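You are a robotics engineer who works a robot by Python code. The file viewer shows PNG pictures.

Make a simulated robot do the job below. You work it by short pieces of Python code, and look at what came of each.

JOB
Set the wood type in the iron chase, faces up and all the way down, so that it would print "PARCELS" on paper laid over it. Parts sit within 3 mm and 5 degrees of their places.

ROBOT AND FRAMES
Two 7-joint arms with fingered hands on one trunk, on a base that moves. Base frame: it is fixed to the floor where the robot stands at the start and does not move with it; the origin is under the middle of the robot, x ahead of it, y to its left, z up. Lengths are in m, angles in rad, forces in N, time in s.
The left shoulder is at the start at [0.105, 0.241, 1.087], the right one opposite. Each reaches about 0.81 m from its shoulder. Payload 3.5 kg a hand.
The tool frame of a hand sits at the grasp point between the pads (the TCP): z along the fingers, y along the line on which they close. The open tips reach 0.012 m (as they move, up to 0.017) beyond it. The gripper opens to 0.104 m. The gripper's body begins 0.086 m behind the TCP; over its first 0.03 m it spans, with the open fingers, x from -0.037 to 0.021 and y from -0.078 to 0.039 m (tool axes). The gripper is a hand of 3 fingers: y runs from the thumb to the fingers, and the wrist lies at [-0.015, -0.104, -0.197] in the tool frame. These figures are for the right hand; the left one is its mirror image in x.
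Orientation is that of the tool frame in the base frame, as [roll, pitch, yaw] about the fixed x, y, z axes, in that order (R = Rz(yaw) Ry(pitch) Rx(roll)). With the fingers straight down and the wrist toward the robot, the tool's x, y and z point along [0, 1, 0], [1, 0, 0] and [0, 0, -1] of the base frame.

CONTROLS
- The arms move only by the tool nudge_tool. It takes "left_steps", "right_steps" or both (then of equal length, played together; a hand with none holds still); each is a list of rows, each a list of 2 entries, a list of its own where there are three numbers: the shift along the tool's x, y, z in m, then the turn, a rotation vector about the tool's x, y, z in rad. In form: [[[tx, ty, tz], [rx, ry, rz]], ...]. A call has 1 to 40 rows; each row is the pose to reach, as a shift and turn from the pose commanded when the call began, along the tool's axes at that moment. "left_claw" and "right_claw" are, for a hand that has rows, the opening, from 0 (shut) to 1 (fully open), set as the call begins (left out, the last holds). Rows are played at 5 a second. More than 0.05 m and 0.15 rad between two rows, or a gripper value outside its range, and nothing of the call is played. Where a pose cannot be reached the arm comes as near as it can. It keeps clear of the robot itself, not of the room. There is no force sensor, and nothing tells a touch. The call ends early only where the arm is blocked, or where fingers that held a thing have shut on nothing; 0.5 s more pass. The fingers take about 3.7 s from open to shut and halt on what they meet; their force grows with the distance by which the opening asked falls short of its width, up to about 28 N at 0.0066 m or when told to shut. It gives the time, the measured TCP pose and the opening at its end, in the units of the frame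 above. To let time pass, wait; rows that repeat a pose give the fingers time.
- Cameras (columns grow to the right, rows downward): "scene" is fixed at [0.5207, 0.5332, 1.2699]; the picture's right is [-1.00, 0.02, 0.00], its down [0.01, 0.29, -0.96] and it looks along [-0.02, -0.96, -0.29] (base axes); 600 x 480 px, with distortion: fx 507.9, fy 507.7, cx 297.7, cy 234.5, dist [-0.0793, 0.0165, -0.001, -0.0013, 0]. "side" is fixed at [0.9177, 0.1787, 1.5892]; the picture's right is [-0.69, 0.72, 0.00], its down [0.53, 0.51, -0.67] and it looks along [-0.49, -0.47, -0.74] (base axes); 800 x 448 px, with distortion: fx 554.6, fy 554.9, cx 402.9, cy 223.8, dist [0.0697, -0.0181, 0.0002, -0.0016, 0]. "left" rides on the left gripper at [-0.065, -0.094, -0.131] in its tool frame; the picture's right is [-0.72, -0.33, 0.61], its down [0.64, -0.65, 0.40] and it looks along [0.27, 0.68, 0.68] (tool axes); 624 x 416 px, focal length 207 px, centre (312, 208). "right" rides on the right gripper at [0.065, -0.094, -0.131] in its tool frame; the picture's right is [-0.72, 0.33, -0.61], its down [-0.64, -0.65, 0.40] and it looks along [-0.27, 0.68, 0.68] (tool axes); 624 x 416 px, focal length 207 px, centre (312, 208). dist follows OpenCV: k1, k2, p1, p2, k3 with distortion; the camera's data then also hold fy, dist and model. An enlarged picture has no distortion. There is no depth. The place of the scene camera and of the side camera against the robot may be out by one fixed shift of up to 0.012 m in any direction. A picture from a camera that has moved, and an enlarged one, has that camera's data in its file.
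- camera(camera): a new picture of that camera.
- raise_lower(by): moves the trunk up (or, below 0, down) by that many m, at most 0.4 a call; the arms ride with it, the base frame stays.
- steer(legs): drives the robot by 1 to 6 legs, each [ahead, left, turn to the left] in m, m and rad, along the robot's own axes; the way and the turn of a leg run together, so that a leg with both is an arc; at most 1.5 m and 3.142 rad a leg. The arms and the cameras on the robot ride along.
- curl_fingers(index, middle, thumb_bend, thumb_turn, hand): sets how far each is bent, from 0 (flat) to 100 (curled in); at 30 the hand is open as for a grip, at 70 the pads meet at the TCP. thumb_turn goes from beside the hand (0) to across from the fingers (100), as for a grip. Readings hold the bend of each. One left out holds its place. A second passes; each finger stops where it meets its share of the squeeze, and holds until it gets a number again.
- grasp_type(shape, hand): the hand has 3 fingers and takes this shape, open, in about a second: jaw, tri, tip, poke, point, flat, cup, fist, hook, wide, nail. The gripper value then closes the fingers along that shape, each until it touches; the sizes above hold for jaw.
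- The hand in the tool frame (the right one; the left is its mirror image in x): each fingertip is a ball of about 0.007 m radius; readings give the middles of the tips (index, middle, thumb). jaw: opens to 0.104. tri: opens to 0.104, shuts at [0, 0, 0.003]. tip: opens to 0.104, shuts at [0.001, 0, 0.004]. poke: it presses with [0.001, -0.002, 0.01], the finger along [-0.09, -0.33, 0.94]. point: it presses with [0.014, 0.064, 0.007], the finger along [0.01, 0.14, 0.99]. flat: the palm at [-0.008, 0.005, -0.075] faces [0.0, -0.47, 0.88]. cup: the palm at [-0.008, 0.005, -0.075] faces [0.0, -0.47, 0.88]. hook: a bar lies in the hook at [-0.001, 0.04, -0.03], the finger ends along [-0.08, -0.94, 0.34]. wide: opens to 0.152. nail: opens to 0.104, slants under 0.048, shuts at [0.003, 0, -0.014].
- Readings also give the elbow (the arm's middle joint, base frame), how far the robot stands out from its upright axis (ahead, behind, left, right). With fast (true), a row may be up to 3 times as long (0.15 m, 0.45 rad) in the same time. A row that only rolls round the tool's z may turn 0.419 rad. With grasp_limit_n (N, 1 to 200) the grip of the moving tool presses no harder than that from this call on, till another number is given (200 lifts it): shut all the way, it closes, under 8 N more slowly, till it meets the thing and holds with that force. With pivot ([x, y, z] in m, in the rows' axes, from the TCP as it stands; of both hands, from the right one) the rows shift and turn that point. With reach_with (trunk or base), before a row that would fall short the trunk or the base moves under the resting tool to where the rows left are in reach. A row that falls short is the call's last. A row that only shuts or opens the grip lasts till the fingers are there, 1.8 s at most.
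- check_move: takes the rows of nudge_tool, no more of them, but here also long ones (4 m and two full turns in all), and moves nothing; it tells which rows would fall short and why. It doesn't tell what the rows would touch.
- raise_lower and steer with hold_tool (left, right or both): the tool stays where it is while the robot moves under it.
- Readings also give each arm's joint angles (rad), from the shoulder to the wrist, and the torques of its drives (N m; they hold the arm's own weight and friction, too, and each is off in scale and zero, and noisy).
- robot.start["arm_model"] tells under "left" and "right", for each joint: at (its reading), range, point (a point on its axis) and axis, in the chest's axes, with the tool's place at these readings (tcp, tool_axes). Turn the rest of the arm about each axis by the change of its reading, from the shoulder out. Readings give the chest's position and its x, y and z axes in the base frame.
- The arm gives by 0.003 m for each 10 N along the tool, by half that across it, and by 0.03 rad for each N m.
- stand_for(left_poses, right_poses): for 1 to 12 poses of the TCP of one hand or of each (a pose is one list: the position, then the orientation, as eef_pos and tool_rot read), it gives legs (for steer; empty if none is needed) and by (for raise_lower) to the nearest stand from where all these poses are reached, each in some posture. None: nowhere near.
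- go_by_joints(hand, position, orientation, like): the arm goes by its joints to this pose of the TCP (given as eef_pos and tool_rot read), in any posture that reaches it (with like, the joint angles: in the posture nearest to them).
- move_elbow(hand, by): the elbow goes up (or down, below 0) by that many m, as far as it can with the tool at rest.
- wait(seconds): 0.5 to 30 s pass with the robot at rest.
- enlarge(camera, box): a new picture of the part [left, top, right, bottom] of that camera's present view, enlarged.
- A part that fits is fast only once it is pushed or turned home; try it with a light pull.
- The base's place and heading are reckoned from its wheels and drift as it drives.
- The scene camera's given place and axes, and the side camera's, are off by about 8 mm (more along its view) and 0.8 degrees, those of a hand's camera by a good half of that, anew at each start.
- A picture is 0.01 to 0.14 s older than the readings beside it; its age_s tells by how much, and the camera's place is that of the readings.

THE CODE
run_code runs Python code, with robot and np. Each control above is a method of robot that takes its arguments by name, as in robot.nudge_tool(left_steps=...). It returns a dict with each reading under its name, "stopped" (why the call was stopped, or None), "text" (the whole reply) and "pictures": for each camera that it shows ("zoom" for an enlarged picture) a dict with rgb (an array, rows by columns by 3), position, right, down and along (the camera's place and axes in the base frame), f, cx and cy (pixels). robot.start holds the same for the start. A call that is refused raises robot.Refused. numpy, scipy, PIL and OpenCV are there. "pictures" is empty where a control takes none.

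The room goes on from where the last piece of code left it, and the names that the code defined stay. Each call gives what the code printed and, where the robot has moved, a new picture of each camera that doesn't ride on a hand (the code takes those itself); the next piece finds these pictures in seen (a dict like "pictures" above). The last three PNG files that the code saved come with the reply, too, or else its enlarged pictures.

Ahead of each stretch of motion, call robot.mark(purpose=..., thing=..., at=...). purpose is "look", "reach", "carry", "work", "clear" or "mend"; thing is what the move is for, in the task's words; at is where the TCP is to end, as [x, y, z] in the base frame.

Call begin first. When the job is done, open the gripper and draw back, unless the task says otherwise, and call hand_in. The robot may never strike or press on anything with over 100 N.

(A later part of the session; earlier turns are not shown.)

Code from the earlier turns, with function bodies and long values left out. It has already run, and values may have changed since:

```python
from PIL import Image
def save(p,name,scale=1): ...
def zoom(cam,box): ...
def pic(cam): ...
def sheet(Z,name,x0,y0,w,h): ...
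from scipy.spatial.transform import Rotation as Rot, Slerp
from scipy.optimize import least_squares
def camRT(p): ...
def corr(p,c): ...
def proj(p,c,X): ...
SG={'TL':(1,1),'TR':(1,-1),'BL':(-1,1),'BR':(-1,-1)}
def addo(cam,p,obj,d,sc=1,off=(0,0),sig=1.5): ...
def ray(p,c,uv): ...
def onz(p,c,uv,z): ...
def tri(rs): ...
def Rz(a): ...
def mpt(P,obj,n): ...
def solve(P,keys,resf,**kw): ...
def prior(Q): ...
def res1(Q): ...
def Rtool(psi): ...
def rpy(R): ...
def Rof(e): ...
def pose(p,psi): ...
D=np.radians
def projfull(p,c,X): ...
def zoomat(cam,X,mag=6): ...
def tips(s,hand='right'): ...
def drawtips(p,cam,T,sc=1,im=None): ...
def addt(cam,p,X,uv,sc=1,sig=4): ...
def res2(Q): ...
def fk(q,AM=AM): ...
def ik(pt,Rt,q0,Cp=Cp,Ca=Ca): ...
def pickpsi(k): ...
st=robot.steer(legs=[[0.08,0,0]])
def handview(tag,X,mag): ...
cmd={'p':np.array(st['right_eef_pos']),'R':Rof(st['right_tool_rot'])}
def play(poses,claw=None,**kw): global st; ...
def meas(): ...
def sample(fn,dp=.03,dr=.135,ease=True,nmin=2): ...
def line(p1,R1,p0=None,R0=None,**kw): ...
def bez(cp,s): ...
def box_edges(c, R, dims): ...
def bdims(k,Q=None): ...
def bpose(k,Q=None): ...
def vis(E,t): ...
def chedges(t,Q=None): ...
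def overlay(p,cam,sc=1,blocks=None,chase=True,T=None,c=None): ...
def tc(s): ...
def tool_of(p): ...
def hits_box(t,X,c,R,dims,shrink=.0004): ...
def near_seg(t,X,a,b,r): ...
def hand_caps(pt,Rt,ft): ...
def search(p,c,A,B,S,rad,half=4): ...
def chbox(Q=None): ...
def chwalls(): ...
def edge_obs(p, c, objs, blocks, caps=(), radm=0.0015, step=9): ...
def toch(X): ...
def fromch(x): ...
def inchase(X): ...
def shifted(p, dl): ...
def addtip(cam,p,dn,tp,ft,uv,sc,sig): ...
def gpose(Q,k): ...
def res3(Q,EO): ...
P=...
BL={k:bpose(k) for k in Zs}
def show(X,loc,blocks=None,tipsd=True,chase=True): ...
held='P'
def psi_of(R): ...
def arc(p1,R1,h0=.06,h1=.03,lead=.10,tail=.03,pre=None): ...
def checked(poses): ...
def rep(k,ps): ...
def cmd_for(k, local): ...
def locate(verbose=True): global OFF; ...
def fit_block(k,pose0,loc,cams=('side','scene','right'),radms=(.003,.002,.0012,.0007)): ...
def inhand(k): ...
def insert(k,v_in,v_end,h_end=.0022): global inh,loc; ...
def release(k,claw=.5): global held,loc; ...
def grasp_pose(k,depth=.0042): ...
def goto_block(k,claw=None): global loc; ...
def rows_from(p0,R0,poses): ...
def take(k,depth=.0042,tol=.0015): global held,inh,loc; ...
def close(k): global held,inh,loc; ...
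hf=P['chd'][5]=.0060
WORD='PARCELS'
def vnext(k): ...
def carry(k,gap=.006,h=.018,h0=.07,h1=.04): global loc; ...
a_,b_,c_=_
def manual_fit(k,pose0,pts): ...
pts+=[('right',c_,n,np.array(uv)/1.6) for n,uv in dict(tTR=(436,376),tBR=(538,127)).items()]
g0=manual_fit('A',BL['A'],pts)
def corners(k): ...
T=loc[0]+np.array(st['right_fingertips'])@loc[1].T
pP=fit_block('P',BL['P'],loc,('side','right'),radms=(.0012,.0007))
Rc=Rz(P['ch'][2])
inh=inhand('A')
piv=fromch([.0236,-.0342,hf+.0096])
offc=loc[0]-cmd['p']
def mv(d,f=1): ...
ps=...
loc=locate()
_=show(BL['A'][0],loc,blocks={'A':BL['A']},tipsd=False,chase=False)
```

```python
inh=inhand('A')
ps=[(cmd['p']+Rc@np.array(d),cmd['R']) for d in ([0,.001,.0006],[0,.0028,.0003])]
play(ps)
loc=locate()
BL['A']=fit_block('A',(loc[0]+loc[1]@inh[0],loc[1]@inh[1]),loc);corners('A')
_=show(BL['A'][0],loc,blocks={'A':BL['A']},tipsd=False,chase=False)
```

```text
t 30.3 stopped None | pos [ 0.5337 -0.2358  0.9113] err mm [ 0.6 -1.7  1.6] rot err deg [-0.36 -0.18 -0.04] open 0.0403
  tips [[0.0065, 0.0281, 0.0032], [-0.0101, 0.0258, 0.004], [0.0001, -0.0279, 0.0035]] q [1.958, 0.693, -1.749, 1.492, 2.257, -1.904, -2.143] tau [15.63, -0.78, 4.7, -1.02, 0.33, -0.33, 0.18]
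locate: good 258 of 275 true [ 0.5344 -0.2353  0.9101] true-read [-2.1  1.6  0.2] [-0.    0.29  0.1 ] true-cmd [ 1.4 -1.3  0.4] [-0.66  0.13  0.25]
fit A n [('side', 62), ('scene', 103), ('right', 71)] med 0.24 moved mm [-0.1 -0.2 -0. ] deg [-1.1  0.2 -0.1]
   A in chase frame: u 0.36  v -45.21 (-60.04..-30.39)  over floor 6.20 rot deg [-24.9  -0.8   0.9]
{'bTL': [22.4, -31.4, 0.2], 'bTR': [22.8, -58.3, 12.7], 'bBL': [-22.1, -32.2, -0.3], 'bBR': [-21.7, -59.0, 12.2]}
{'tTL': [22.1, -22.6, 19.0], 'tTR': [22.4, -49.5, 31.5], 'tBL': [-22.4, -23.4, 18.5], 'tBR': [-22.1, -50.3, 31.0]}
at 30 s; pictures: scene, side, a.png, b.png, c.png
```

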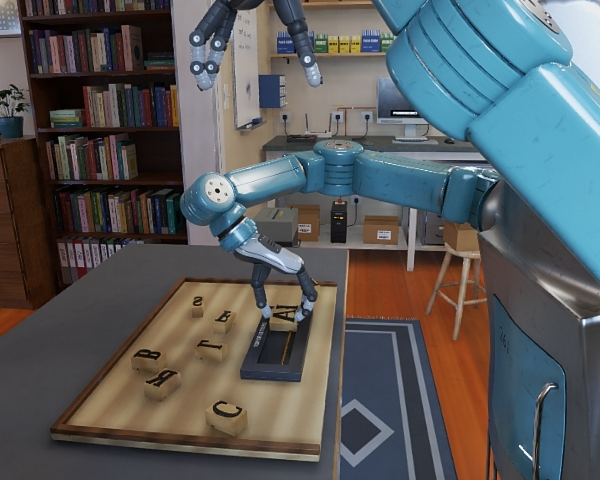

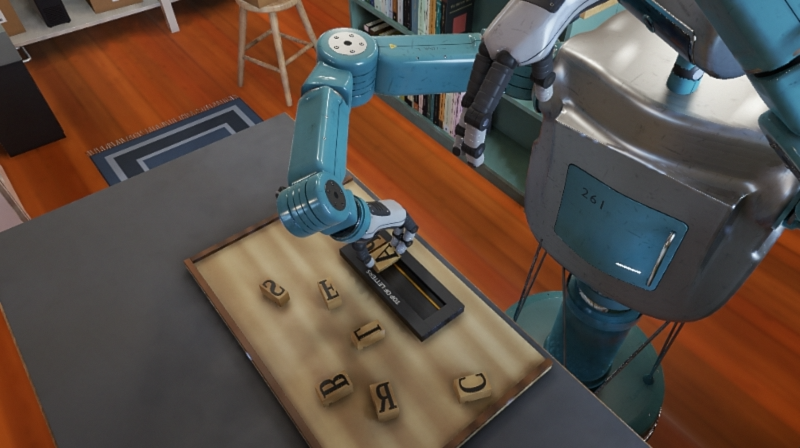

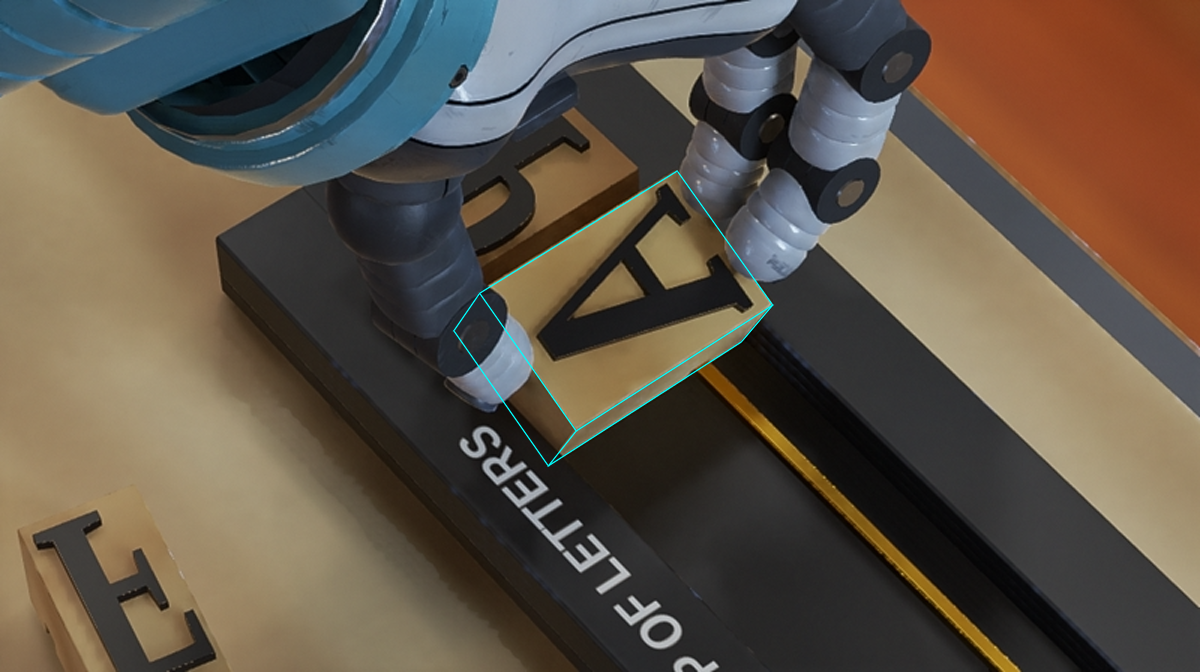

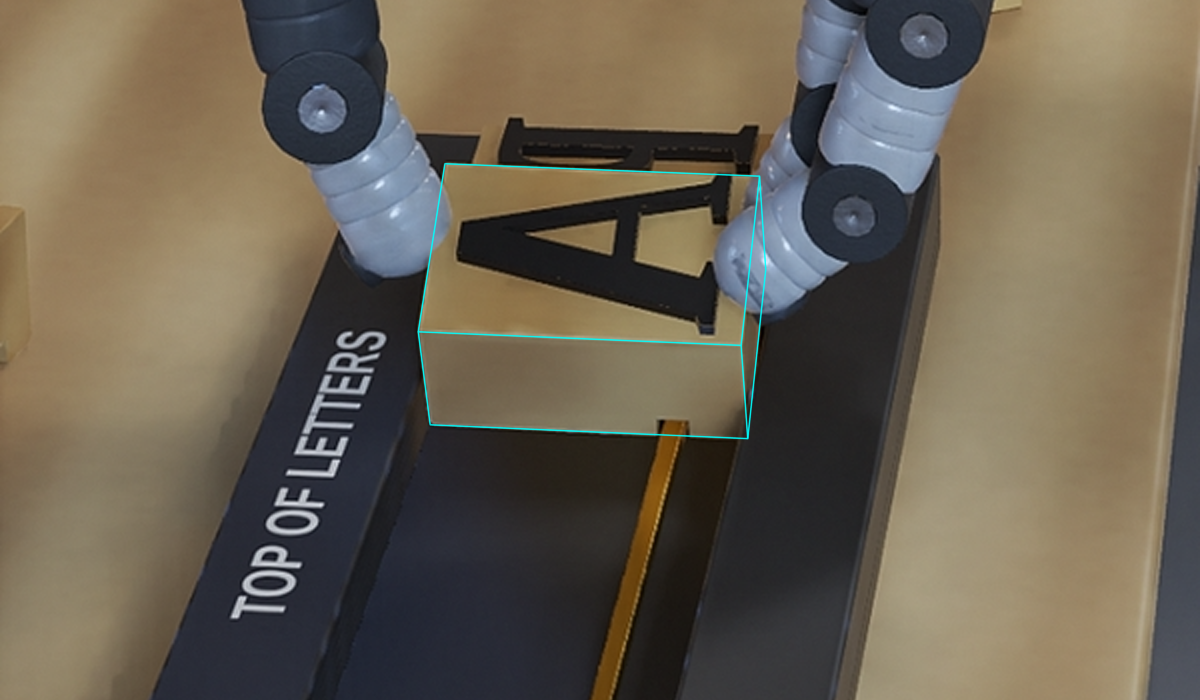

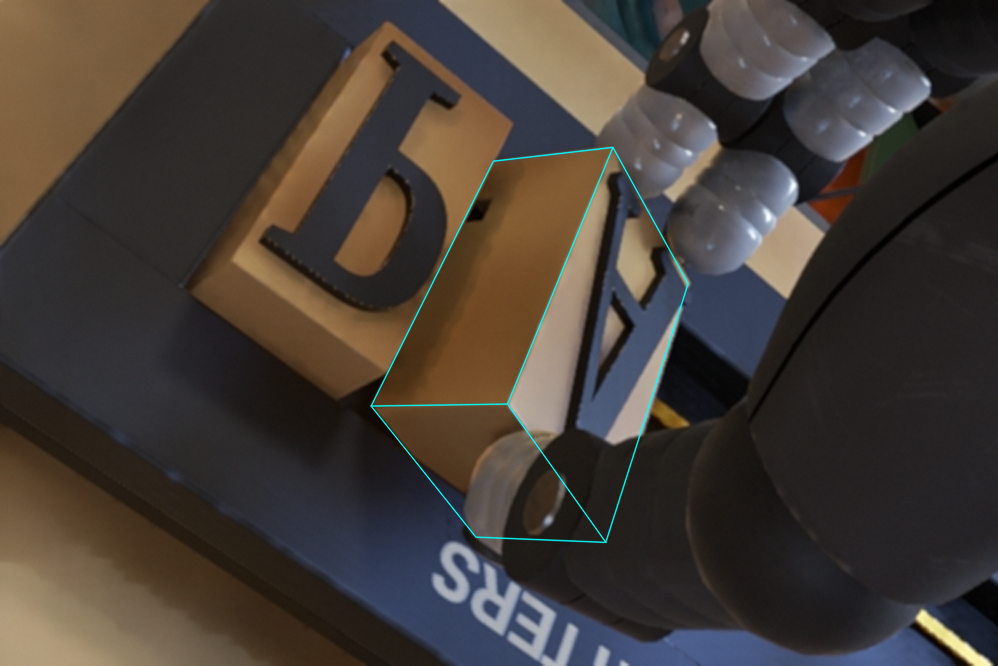

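```python
BL['A']=(fromch([0.0002,-.0318-P['A'][3]/2,hf]),Rc)
release('A',.55)
BL['P']=fit_block('P',pP,loc,radms=(.0012,.0007))
_=show(BL['A'][0],loc,tipsd=False,chase=False)
```

```text
t 31.6 stopped None | pos [ 0.5337 -0.2357  0.9112] err mm [ 0.6 -1.6  1.5] rot err deg [-0.37 -0.29  0.01] open 0.0563
  tips [[0.0059, 0.0351, 0.0041], [-0.011, 0.0344, 0.0037], [-0.0011, -0.0361, 0.0031]] q [1.958, 0.693, -1.749, 1.494, 2.257, -1.904, -2.143] tau [16.03, -0.09, 4.68, -0.81, 0.3, -0.43, 0.14]
locate: good 248 of 263 true [ 0.5345 -0.2352  0.9101] true-read [-2.1  1.7  0.3] [-0.    0.29  0.1 ] true-cmd [ 1.4 -1.1  0.4] [-0.64  0.1   0.27]
fit A n [('side', 116), ('scene', 101), ('right', 105)] med 0.29 moved mm [0.3 2.2 0.2] deg [0.6 0.4 0.5]
   A in chase frame: u 0.10  v -44.26 (-59.08..-29.43)  over floor 0.16 rot deg [0.5 0.5 0.5]
fit P n [('side', 6), ('scene', 34), ('right', 86)] med 0.19 moved mm [-0.6  0.9 -0.8] deg [0.  0.3 1.2]
   P in chase frame: u 0.05  v -73.38 (-85.21..-61.54)  over floor 0.11 rot deg [-0.1  0.6  1.2]
at 32 s; pictures: scene, side, a.png, b.png, c.png
```

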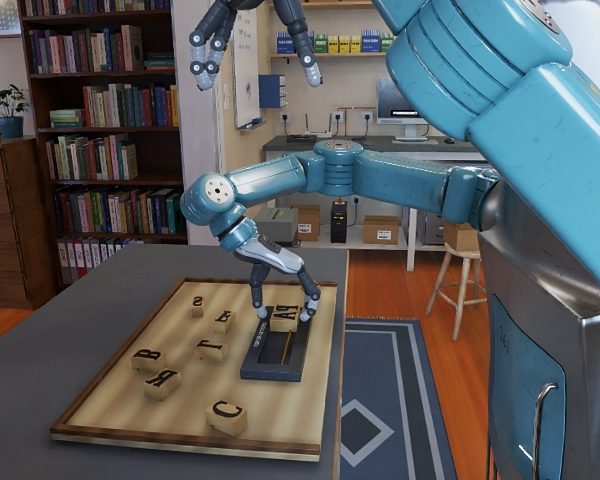

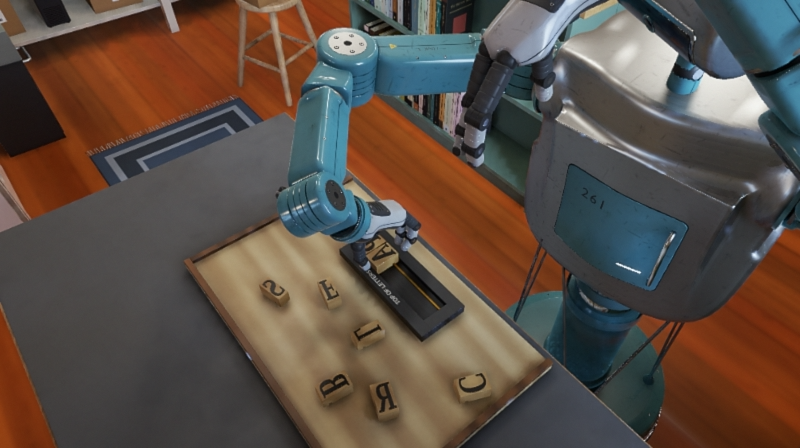

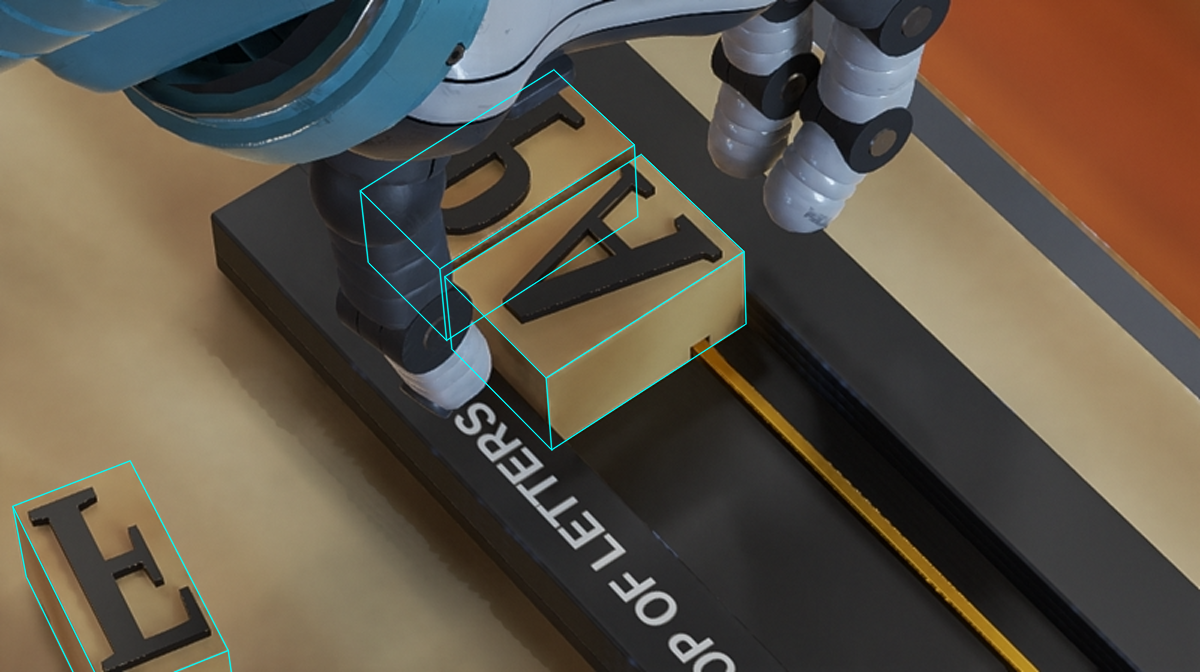

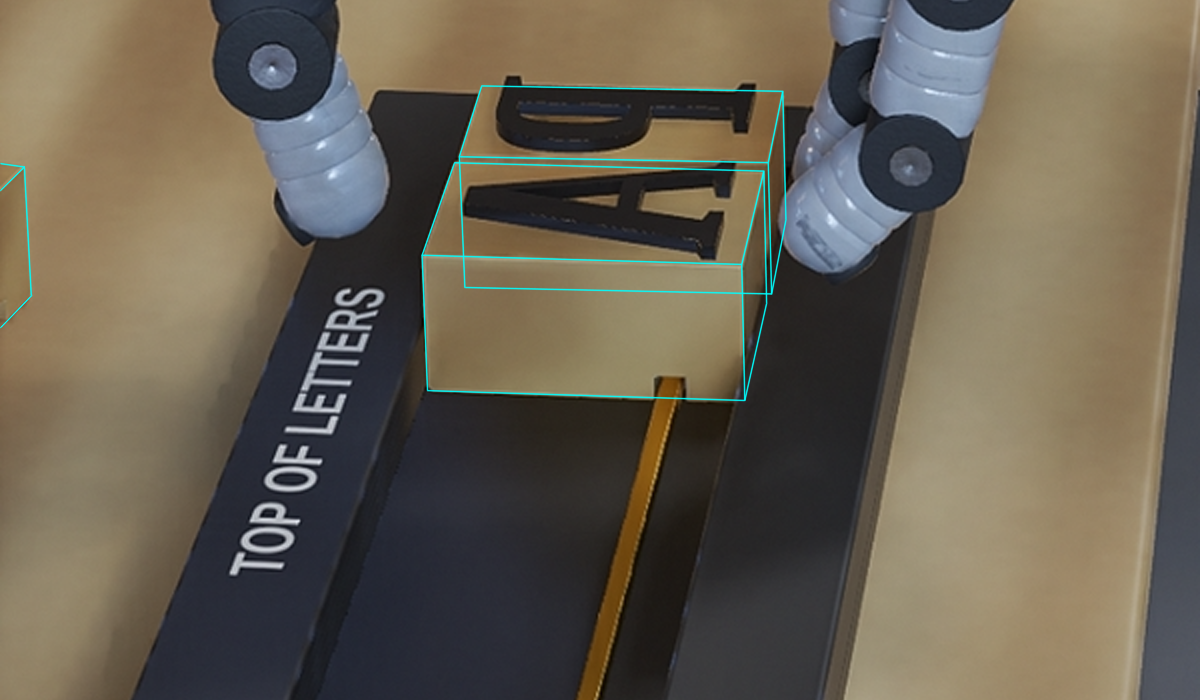

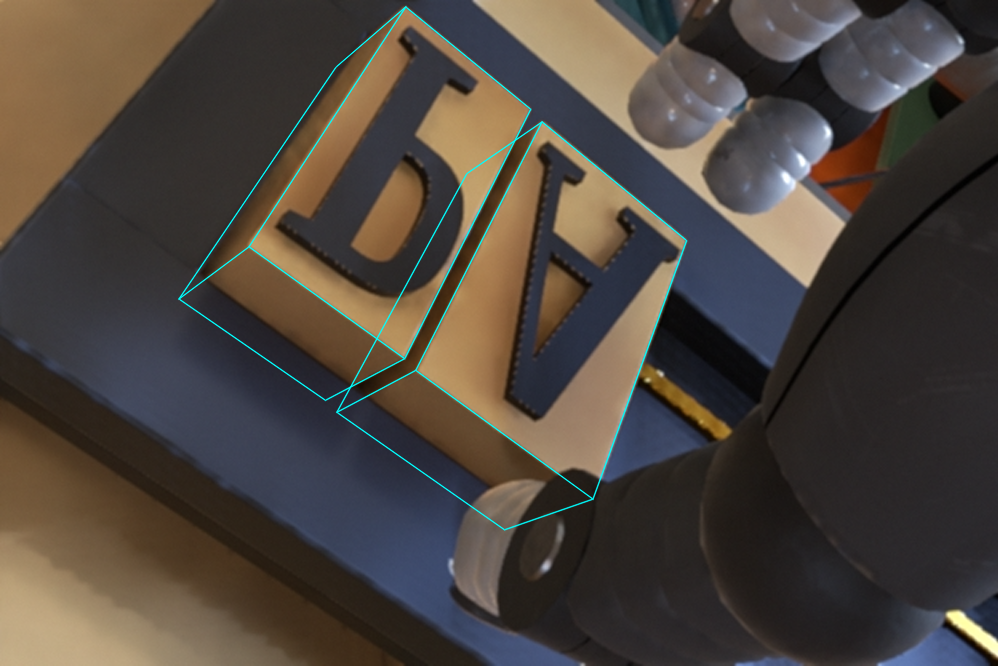

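```python
def grasp_pose(k,depth=.007):
    c,R=BL[k];psi=(np.arctan2(R[1,0],R[0,0])+np.pi+D(90))%(2*np.pi)-D(90);Rt=Rtool(psi)
    return np.r_[c[:2],P['z0'][0]]+[0,0,P['bd'][1]-depth]-Rt@[-.0015 if P[k][3]>.024 else -.0023,-.001,.0038],Rt
goto_block('R')
_=show(BL['R'][0]+[0,0,.02],loc)
```

```text
17 rows: every row is in reach
t 35.4 stopped None | pos [ 0.6981 -0.0696  0.9136] err mm [ 1.1 -1.5 -1.2] rot err deg [-0.05  0.22  0.15] open 0.0562
  tips [[0.0059, 0.0351, 0.0041], [-0.011, 0.0344, 0.0037], [-0.0011, -0.0361, 0.0031]] q [2.149, 0.443, -2.042, 1.368, 2.201, -0.728, -0.424] tau [17.83, -0.13, 4.95, -1.8, 0.15, 0.59, 0.07]
locate: good 263 of 315 true [ 0.6974 -0.0705  0.915 ] true-read [-0.5  1.3  1. ] [-0.32 -0.06  0.07] true-cmd [ 0.4 -2.4  0.2] [-0.37  0.35  0.08]
want [ 0.697  -0.0681  0.8903]
at 35 s; pictures: scene, side, a.png, b.png, c.png
```

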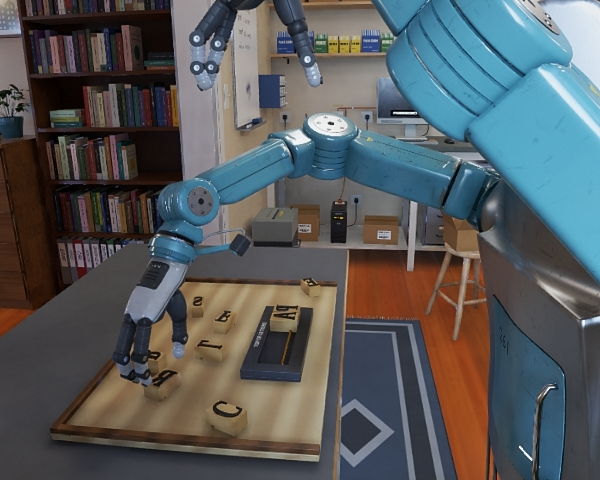

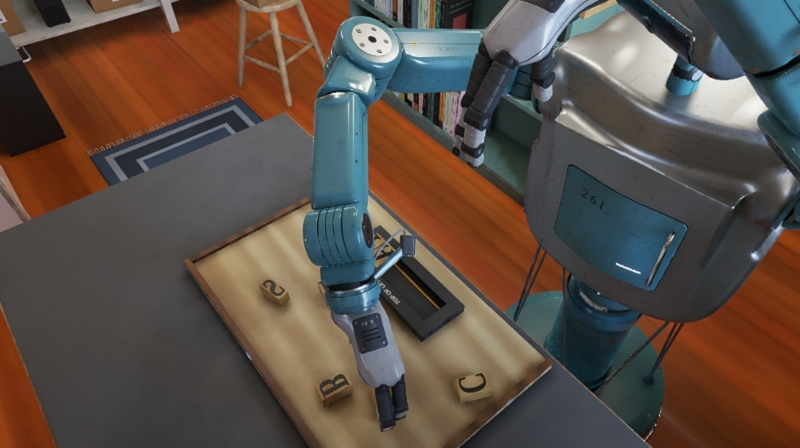

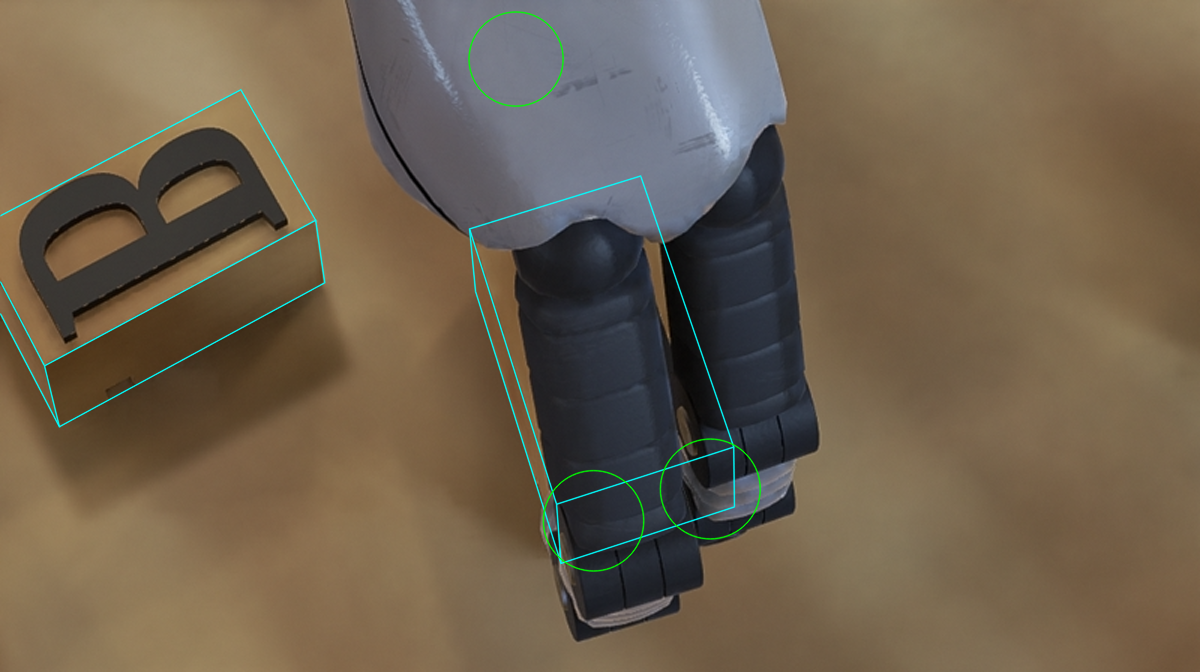

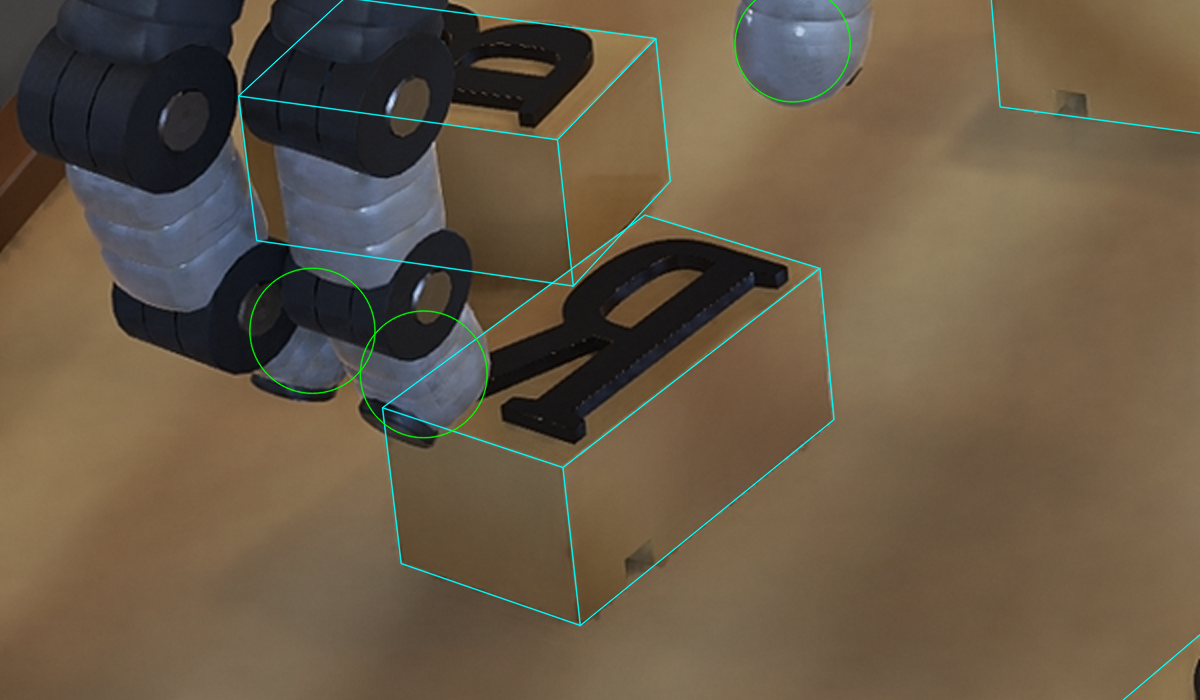

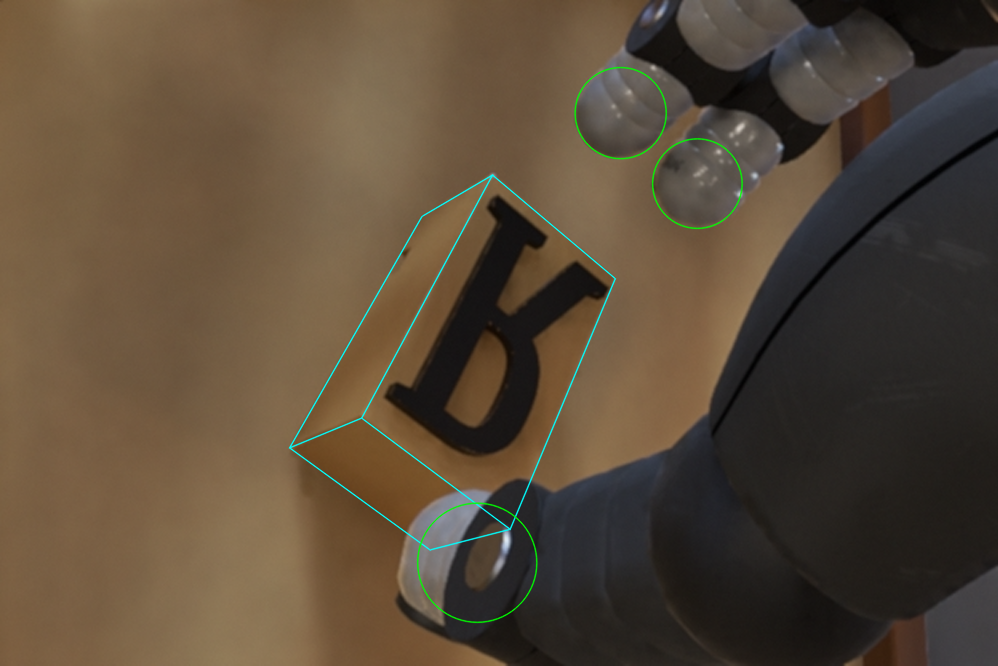

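```python
def inrep(tag,ih):
    print(tag,'in hand mm',np.round((ih[0]+ih[1]@[0,0,.014])*1e3,2),'rot',np.round(np.degrees(Rot.from_matrix(ih[1]@np.array([[0,-1,0],[-1,0,0],[0,0,-1.]]).T).as_rotvec()),1))
def close(k,cams=('scene','right')):
    global loc,held,inh
    play([(cmd['p'],cmd['R'])],claw=.33,grasp_limit_n=12)
    held=k;loc=locate();BL[k]=fit_block(k,BL[k],loc,cams,radms=(.002,.0012,.0007));inh=inhand(k);inrep(k,inh)
take('R',.007,.002)
im0=zoom('right',[230,190,386,294])
k='R';p1,R1=cmd_for(k,[0,vnext(k)+.006,hf+.018])
robot.mark(purpose='carry',thing='wood type R',at=[float(a) for a in cmd_for(k,[0,vnext(k)-.002,hf+.004])[0]])
path=checked(arc(p1,R1,.07,.04))
play(path[:2])
loc=locate();BL[k]=fit_block(k,(loc[0]+loc[1]@inh[0],loc[1]@inh[1]),loc,('scene','right'));inrep(k,inhand(k))
im1=zoom('right',[230,190,386,294])
_=show(BL['R'][0]+[0,0,.01],loc,tipsd=False)
Image.fromarray(np.hstack([im0['rgb'],im1['rgb']])).save('a.png')
```

```text
t 36.7 stopped None | pos [ 0.698  -0.0666  0.8882] err mm [ 1.4 -0.9 -1.9] rot err deg [-0.18  0.22  0.09] open 0.0562
  tips [[0.0059, 0.0351, 0.0041], [-0.011, 0.0344, 0.0037], [-0.0011, -0.0361, 0.0031]] q [2.1, 0.438, -2.047, 1.37, 2.168, -0.684, -0.422] tau [18.34, 0.32, 4.99, -1.93, 0.18, 0.5, 0.13]
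locate: good 255 of 320 true [ 0.6973 -0.0681  0.8893] true-read [ 0.   0.1 -0.2] [-0.26  0.02 -0.02] true-cmd [ 0.6 -2.4 -0.8] [-0.32  0.39  0.19]
grasp error (tool axes, mm) [-0.2  0.2  1. ]
t 38.0 stopped None | pos [ 0.698  -0.0664  0.8886] err mm [ 1.4 -0.7 -1.5] rot err deg [-0.18  0.22  0.09] open 0.0404
  tips [[0.0061, 0.0269, 0.0038], [-0.0113, 0.0279, 0.0039], [0.0001, -0.0282, 0.0028]] q [2.1, 0.436, -2.047, 1.37, 2.169, -0.684, -0.422] tau [18.11, 0.33, 4.89, -1.99, 0.15, 0.52, 0.13]
locate: good 216 of 264 true [ 0.6973 -0.0679  0.8898] true-read [ 0.1  0.1 -0.1] [-0.25  0.   -0.02] true-cmd [ 0.7 -2.2 -0.4] [-0.32  0.38  0.19]
fit R n [('scene', 92), ('right', 109)] med 0.37 moved mm [0.3 1.  0.4] deg [0.3 1.4 0.1]
R in hand mm [-1.12 -0.32  2.65] rot [-0.1  1.2  0.1]
17 rows: every row is in reach
t 38.9 stopped None | pos [ 0.6907 -0.0733  0.9227] err mm [-0.9 -3.2  0.6] rot err deg [-0.23  0.13  0.01] open 0.0394
  tips [[0.0061, 0.0269, 0.0038], [-0.0112, 0.0266, 0.0038], [0.0001, -0.0282, 0.0028]] q [2.164, 0.463, -2.035, 1.388, 2.215, -0.745, -0.449] tau [18.5, 0.27, 5.25, -1.9, 0.14, 0.43, 0.21]
locate: good 213 of 249 true [ 0.6919 -0.0733  0.9229] true-read [-1.3  1.5  1. ] [-0.31 -0.11  0.05] true-cmd [ 0.3 -3.3  0.8] [-0.39  0.29 -0.01]
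fit R n [('scene', 91), ('right', 101)] med 0.22 moved mm [ 0.2 -0.1 -0.6] deg [ 0.6  0.7 -0.1]
R in hand mm [-1.35 -0.34  3.26] rot [-0.3  2.1  0.1]
at 39 s; pictures: scene, side, b.png, c.png, a.png
```

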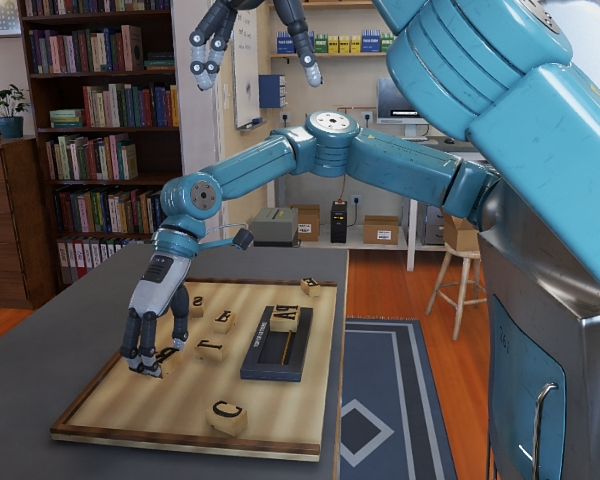

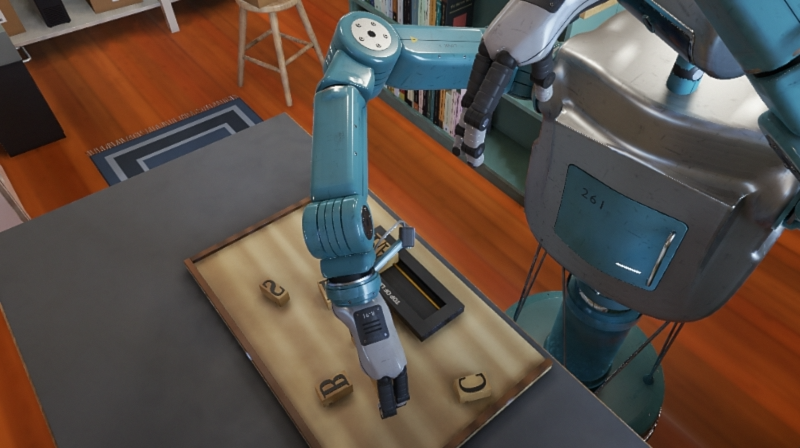

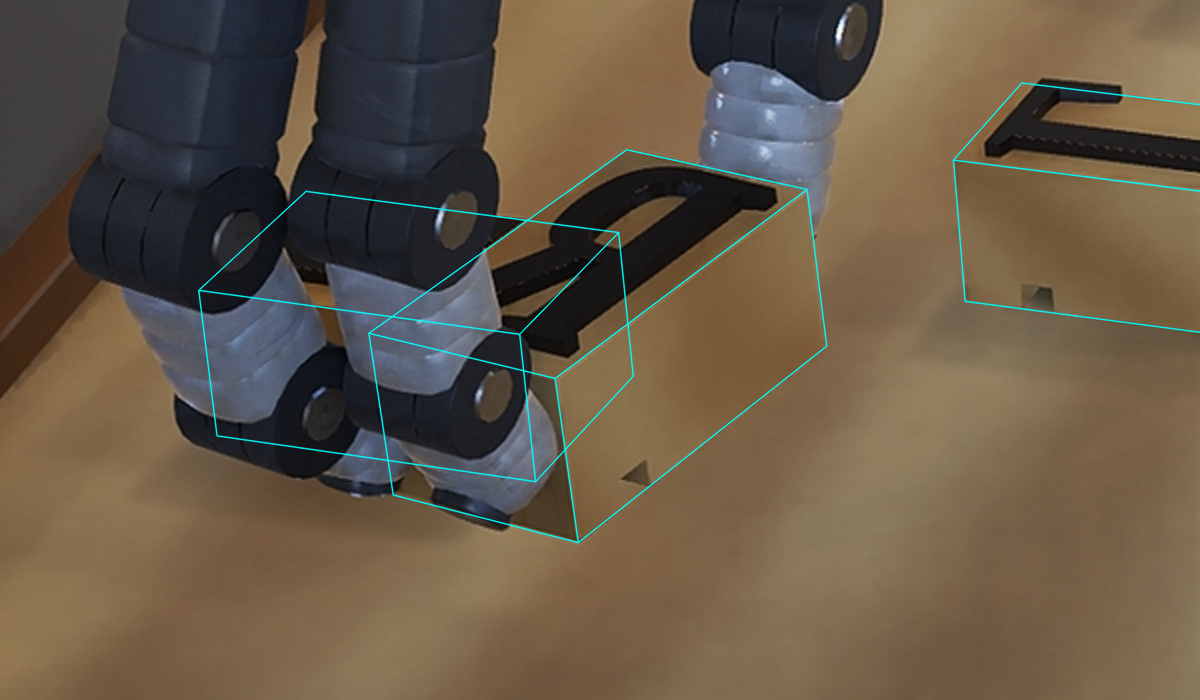

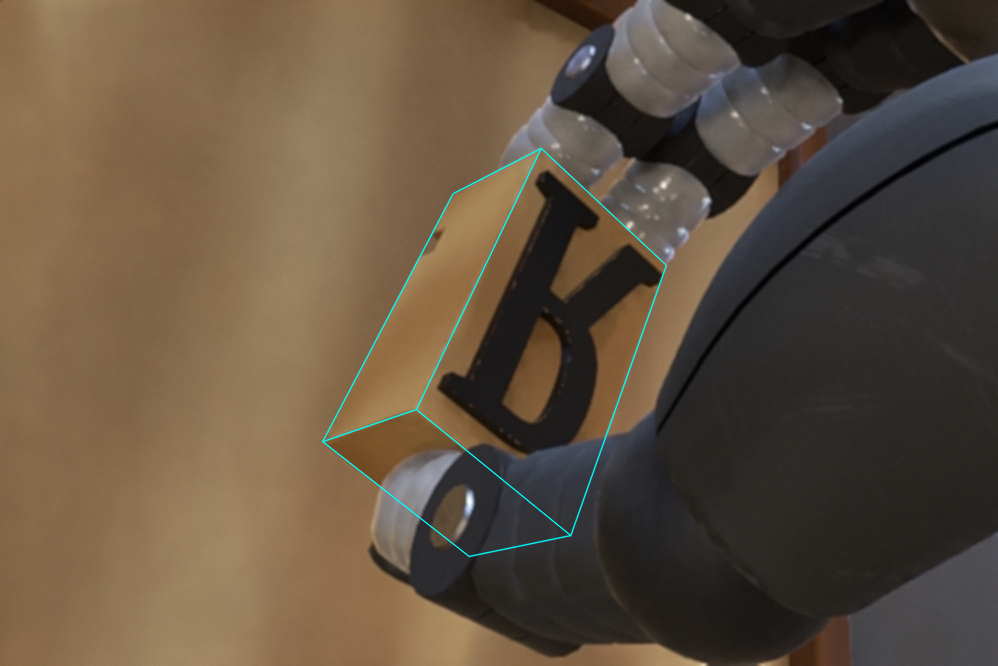

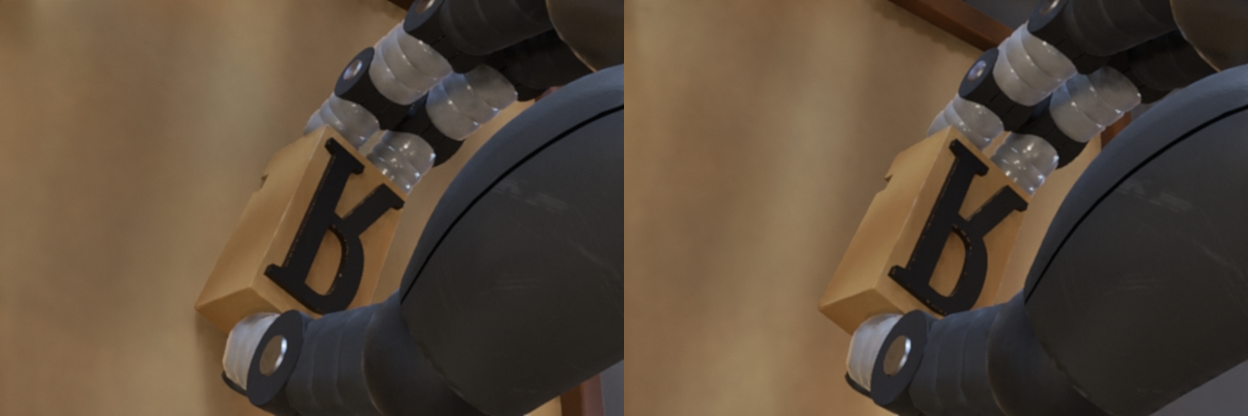

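```python
inh=inhand('R');rest=path[2:]
rest=[(p+np.array([0,0,.008*(i+1)/len(rest)]),R) for i,(p,R) in enumerate(rest)]
play(checked(rest))
loc=locate();BL[k]=fit_block(k,(loc[0]+loc[1]@inh[0],loc[1]@inh[1]),loc);inrep(k,inhand(k))
_=show(BL['R'][0],loc,blocks={k:BL[k]},tipsd=False)
```

```text
15 rows: every row is in reach
t 42.3 stopped None | pos [ 0.5374 -0.2051  0.9222] err mm [0.8 0.3 0.5] rot err deg [-0.1   0.19  0.02] open 0.0394
  tips [[0.0061, 0.0269, 0.0038], [-0.0112, 0.0266, 0.0038], [0.0001, -0.0282, 0.0028]] q [1.997, 0.642, -1.744, 1.51, 2.288, -1.859, -2.1] tau [15.9, 0.24, 4.75, -1.01, 0.32, -0.35, 0.1]
locate: good 302 of 353 true [ 0.5369 -0.2061  0.9225] true-read [-2.9  1.2  1.7] [-0.    0.17  0.14] true-cmd [ 0.4 -0.6  0.7] [-0.41  0.28  0.24]
fit R n [('side', 110), ('scene', 111), ('right', 102)] med 0.36 moved mm [ 0.  -0.3  0.4] deg [ 1.4 -0.5  0.1]
   R in chase frame: u -0.61  v -8.54 (-21.91..4.83)  over floor 26.85 rot deg [0.3 0.6 0.1]
R in hand mm [-1.07 -0.4   2.9 ] rot [0.  0.6 0. ]
at 42 s; pictures: scene, side, a.png, b.png, c.png
```

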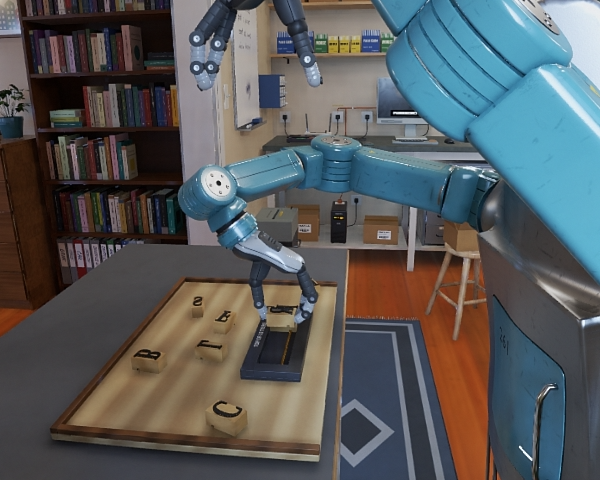

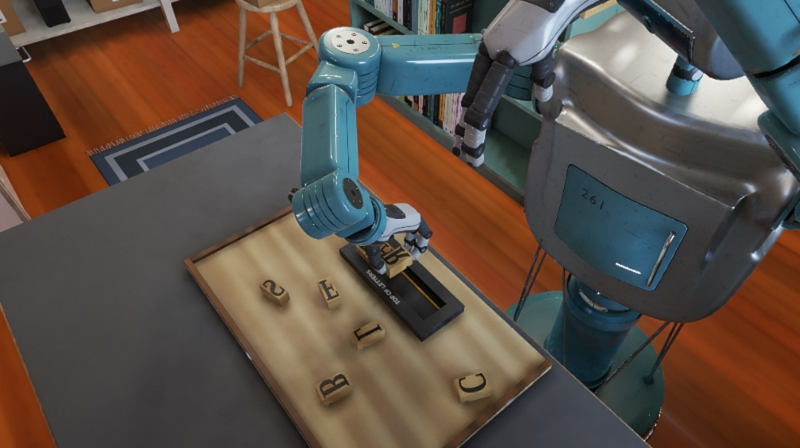

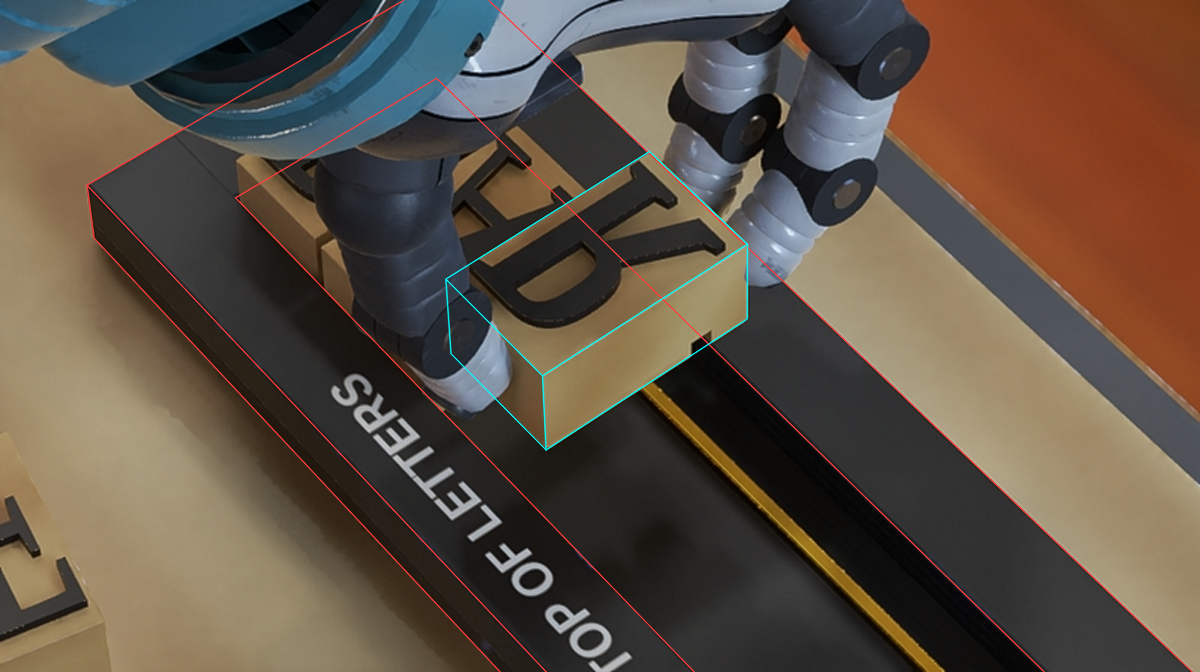

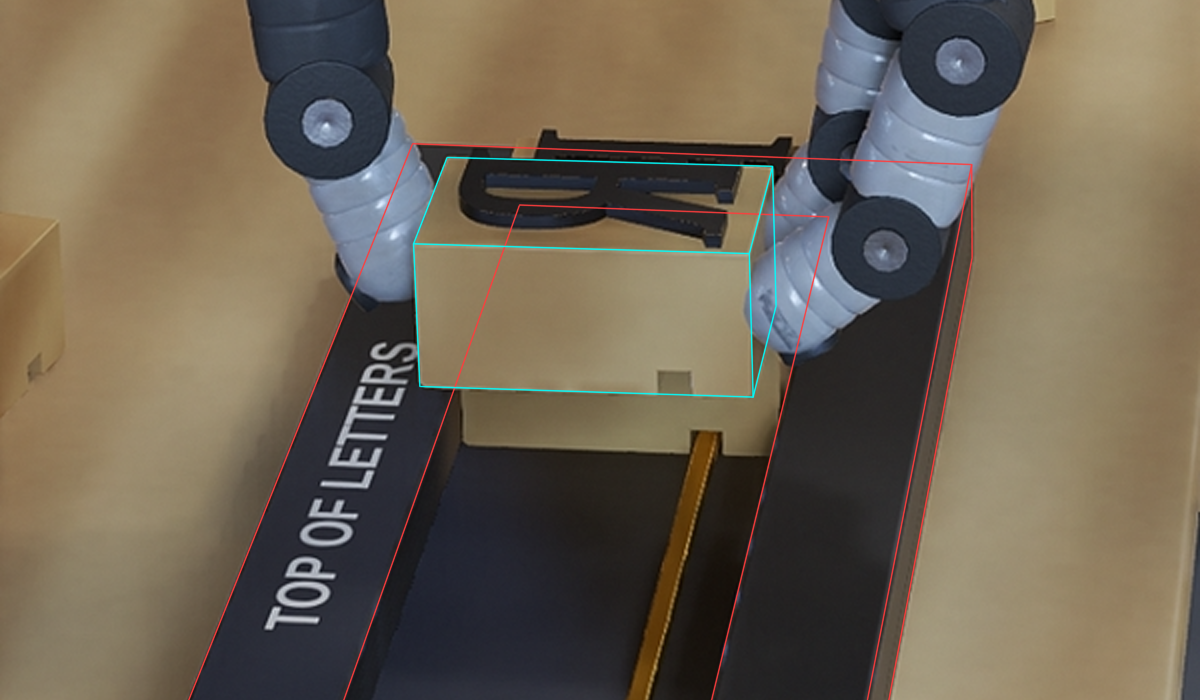

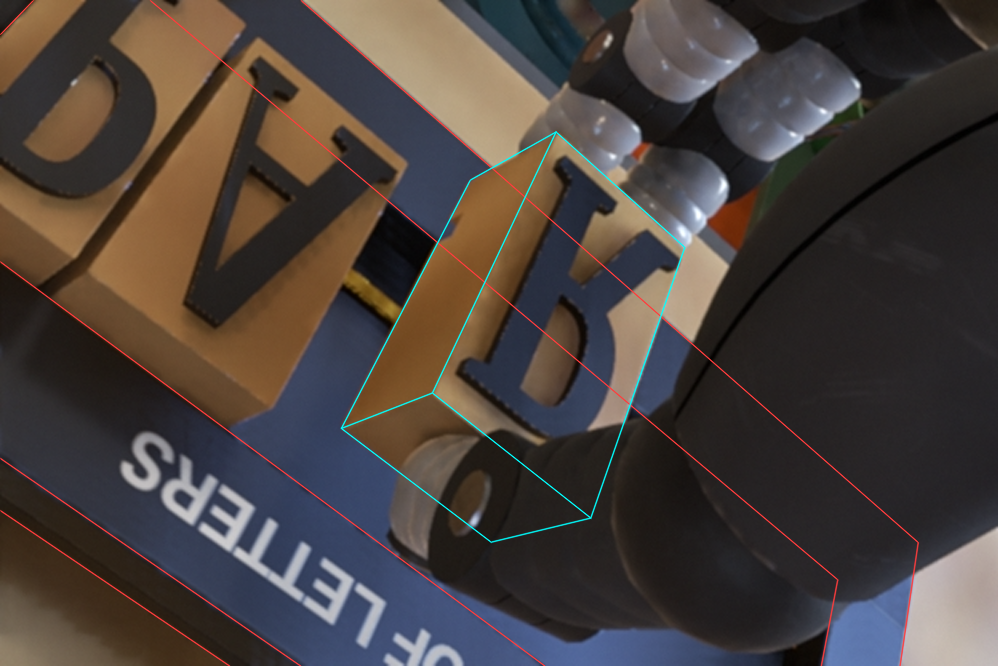

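```python
def insert(k,v_in,v_end,u=-.0003,h_end=None):
    global loc,inh
    inh=inhand(k);l=toch(BL[k][0]);h0=l[2]-hf
    if h_end is None: h_end=.0215-inh[0][2]
    n=max(2,int(round((h0-.013)/.006)))
    hs=list(np.linspace(h0,.013,n+1)[1:])+[.0095,(h_end+.0095)/2-.0005,h_end]
    vs=list(np.linspace(l[1],v_in,n+1)[1:])+[v_in,v_in,v_in-min(.0012,(v_in-v_end)/2)]
    m=max(1,int(np.ceil((vs[-1]-v_end)/.0016)))
    vs+=list(np.linspace(vs[-1],v_end,m+1)[1:]);hs+=[h_end]*m
    play(checked([cmd_for(k,[u,v,hf+h]) for v,h in zip(vs,hs)]))
    loc=locate()
    BL[k]=fit_block(k,(loc[0]+loc[1]@inh[0],loc[1]@inh[1]),loc,radms=(.002,.0012,.0007));inrep(k,inhand(k))
insert('R',vnext('R')+.002,-.0318+P['R'][3]/2)
_=show(BL['R'][0],loc,blocks={k:BL[k]},tipsd=False,chase=False)
```

```text
7 rows: every row is in reach
t 44.2 stopped None | pos [ 0.5354 -0.2166  0.9005] err mm [-0.1 -1.4  1. ] rot err deg [-0.24  0.08  0.11] open 0.0397
  tips [[0.0061, 0.0269, 0.0038], [-0.0098, 0.0262, 0.0045], [0.0001, -0.0282, 0.0028]] q [1.967, 0.668, -1.773, 1.531, 2.246, -1.822, -2.129] tau [16.05, -0.34, 4.64, -1.12, 0.29, -0.67, 0.18]
locate: good 281 of 337 true [ 0.536  -0.2162  0.9006] true-read [-2.1  1.6  0.3] [-0.    0.21  0.13] true-cmd [ 0.5 -1.   1.1] [-0.48  0.38  0.23]
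fit R n [('side', 102), ('scene', 98), ('right', 56)] med 0.33 moved mm [ 0.3 -0.1  0.1] deg [0.6 0.4 0. ]
   R in chase frame: u 0.09  v -18.68 (-32.05..-5.31)  over floor 5.05 rot deg [0.4 0.5 0. ]
R in hand mm [-1.08 -0.73  2.84] rot [-0.4  0.1 -0. ]
at 44 s; pictures: scene, side, a.png, b.png, c.png
```

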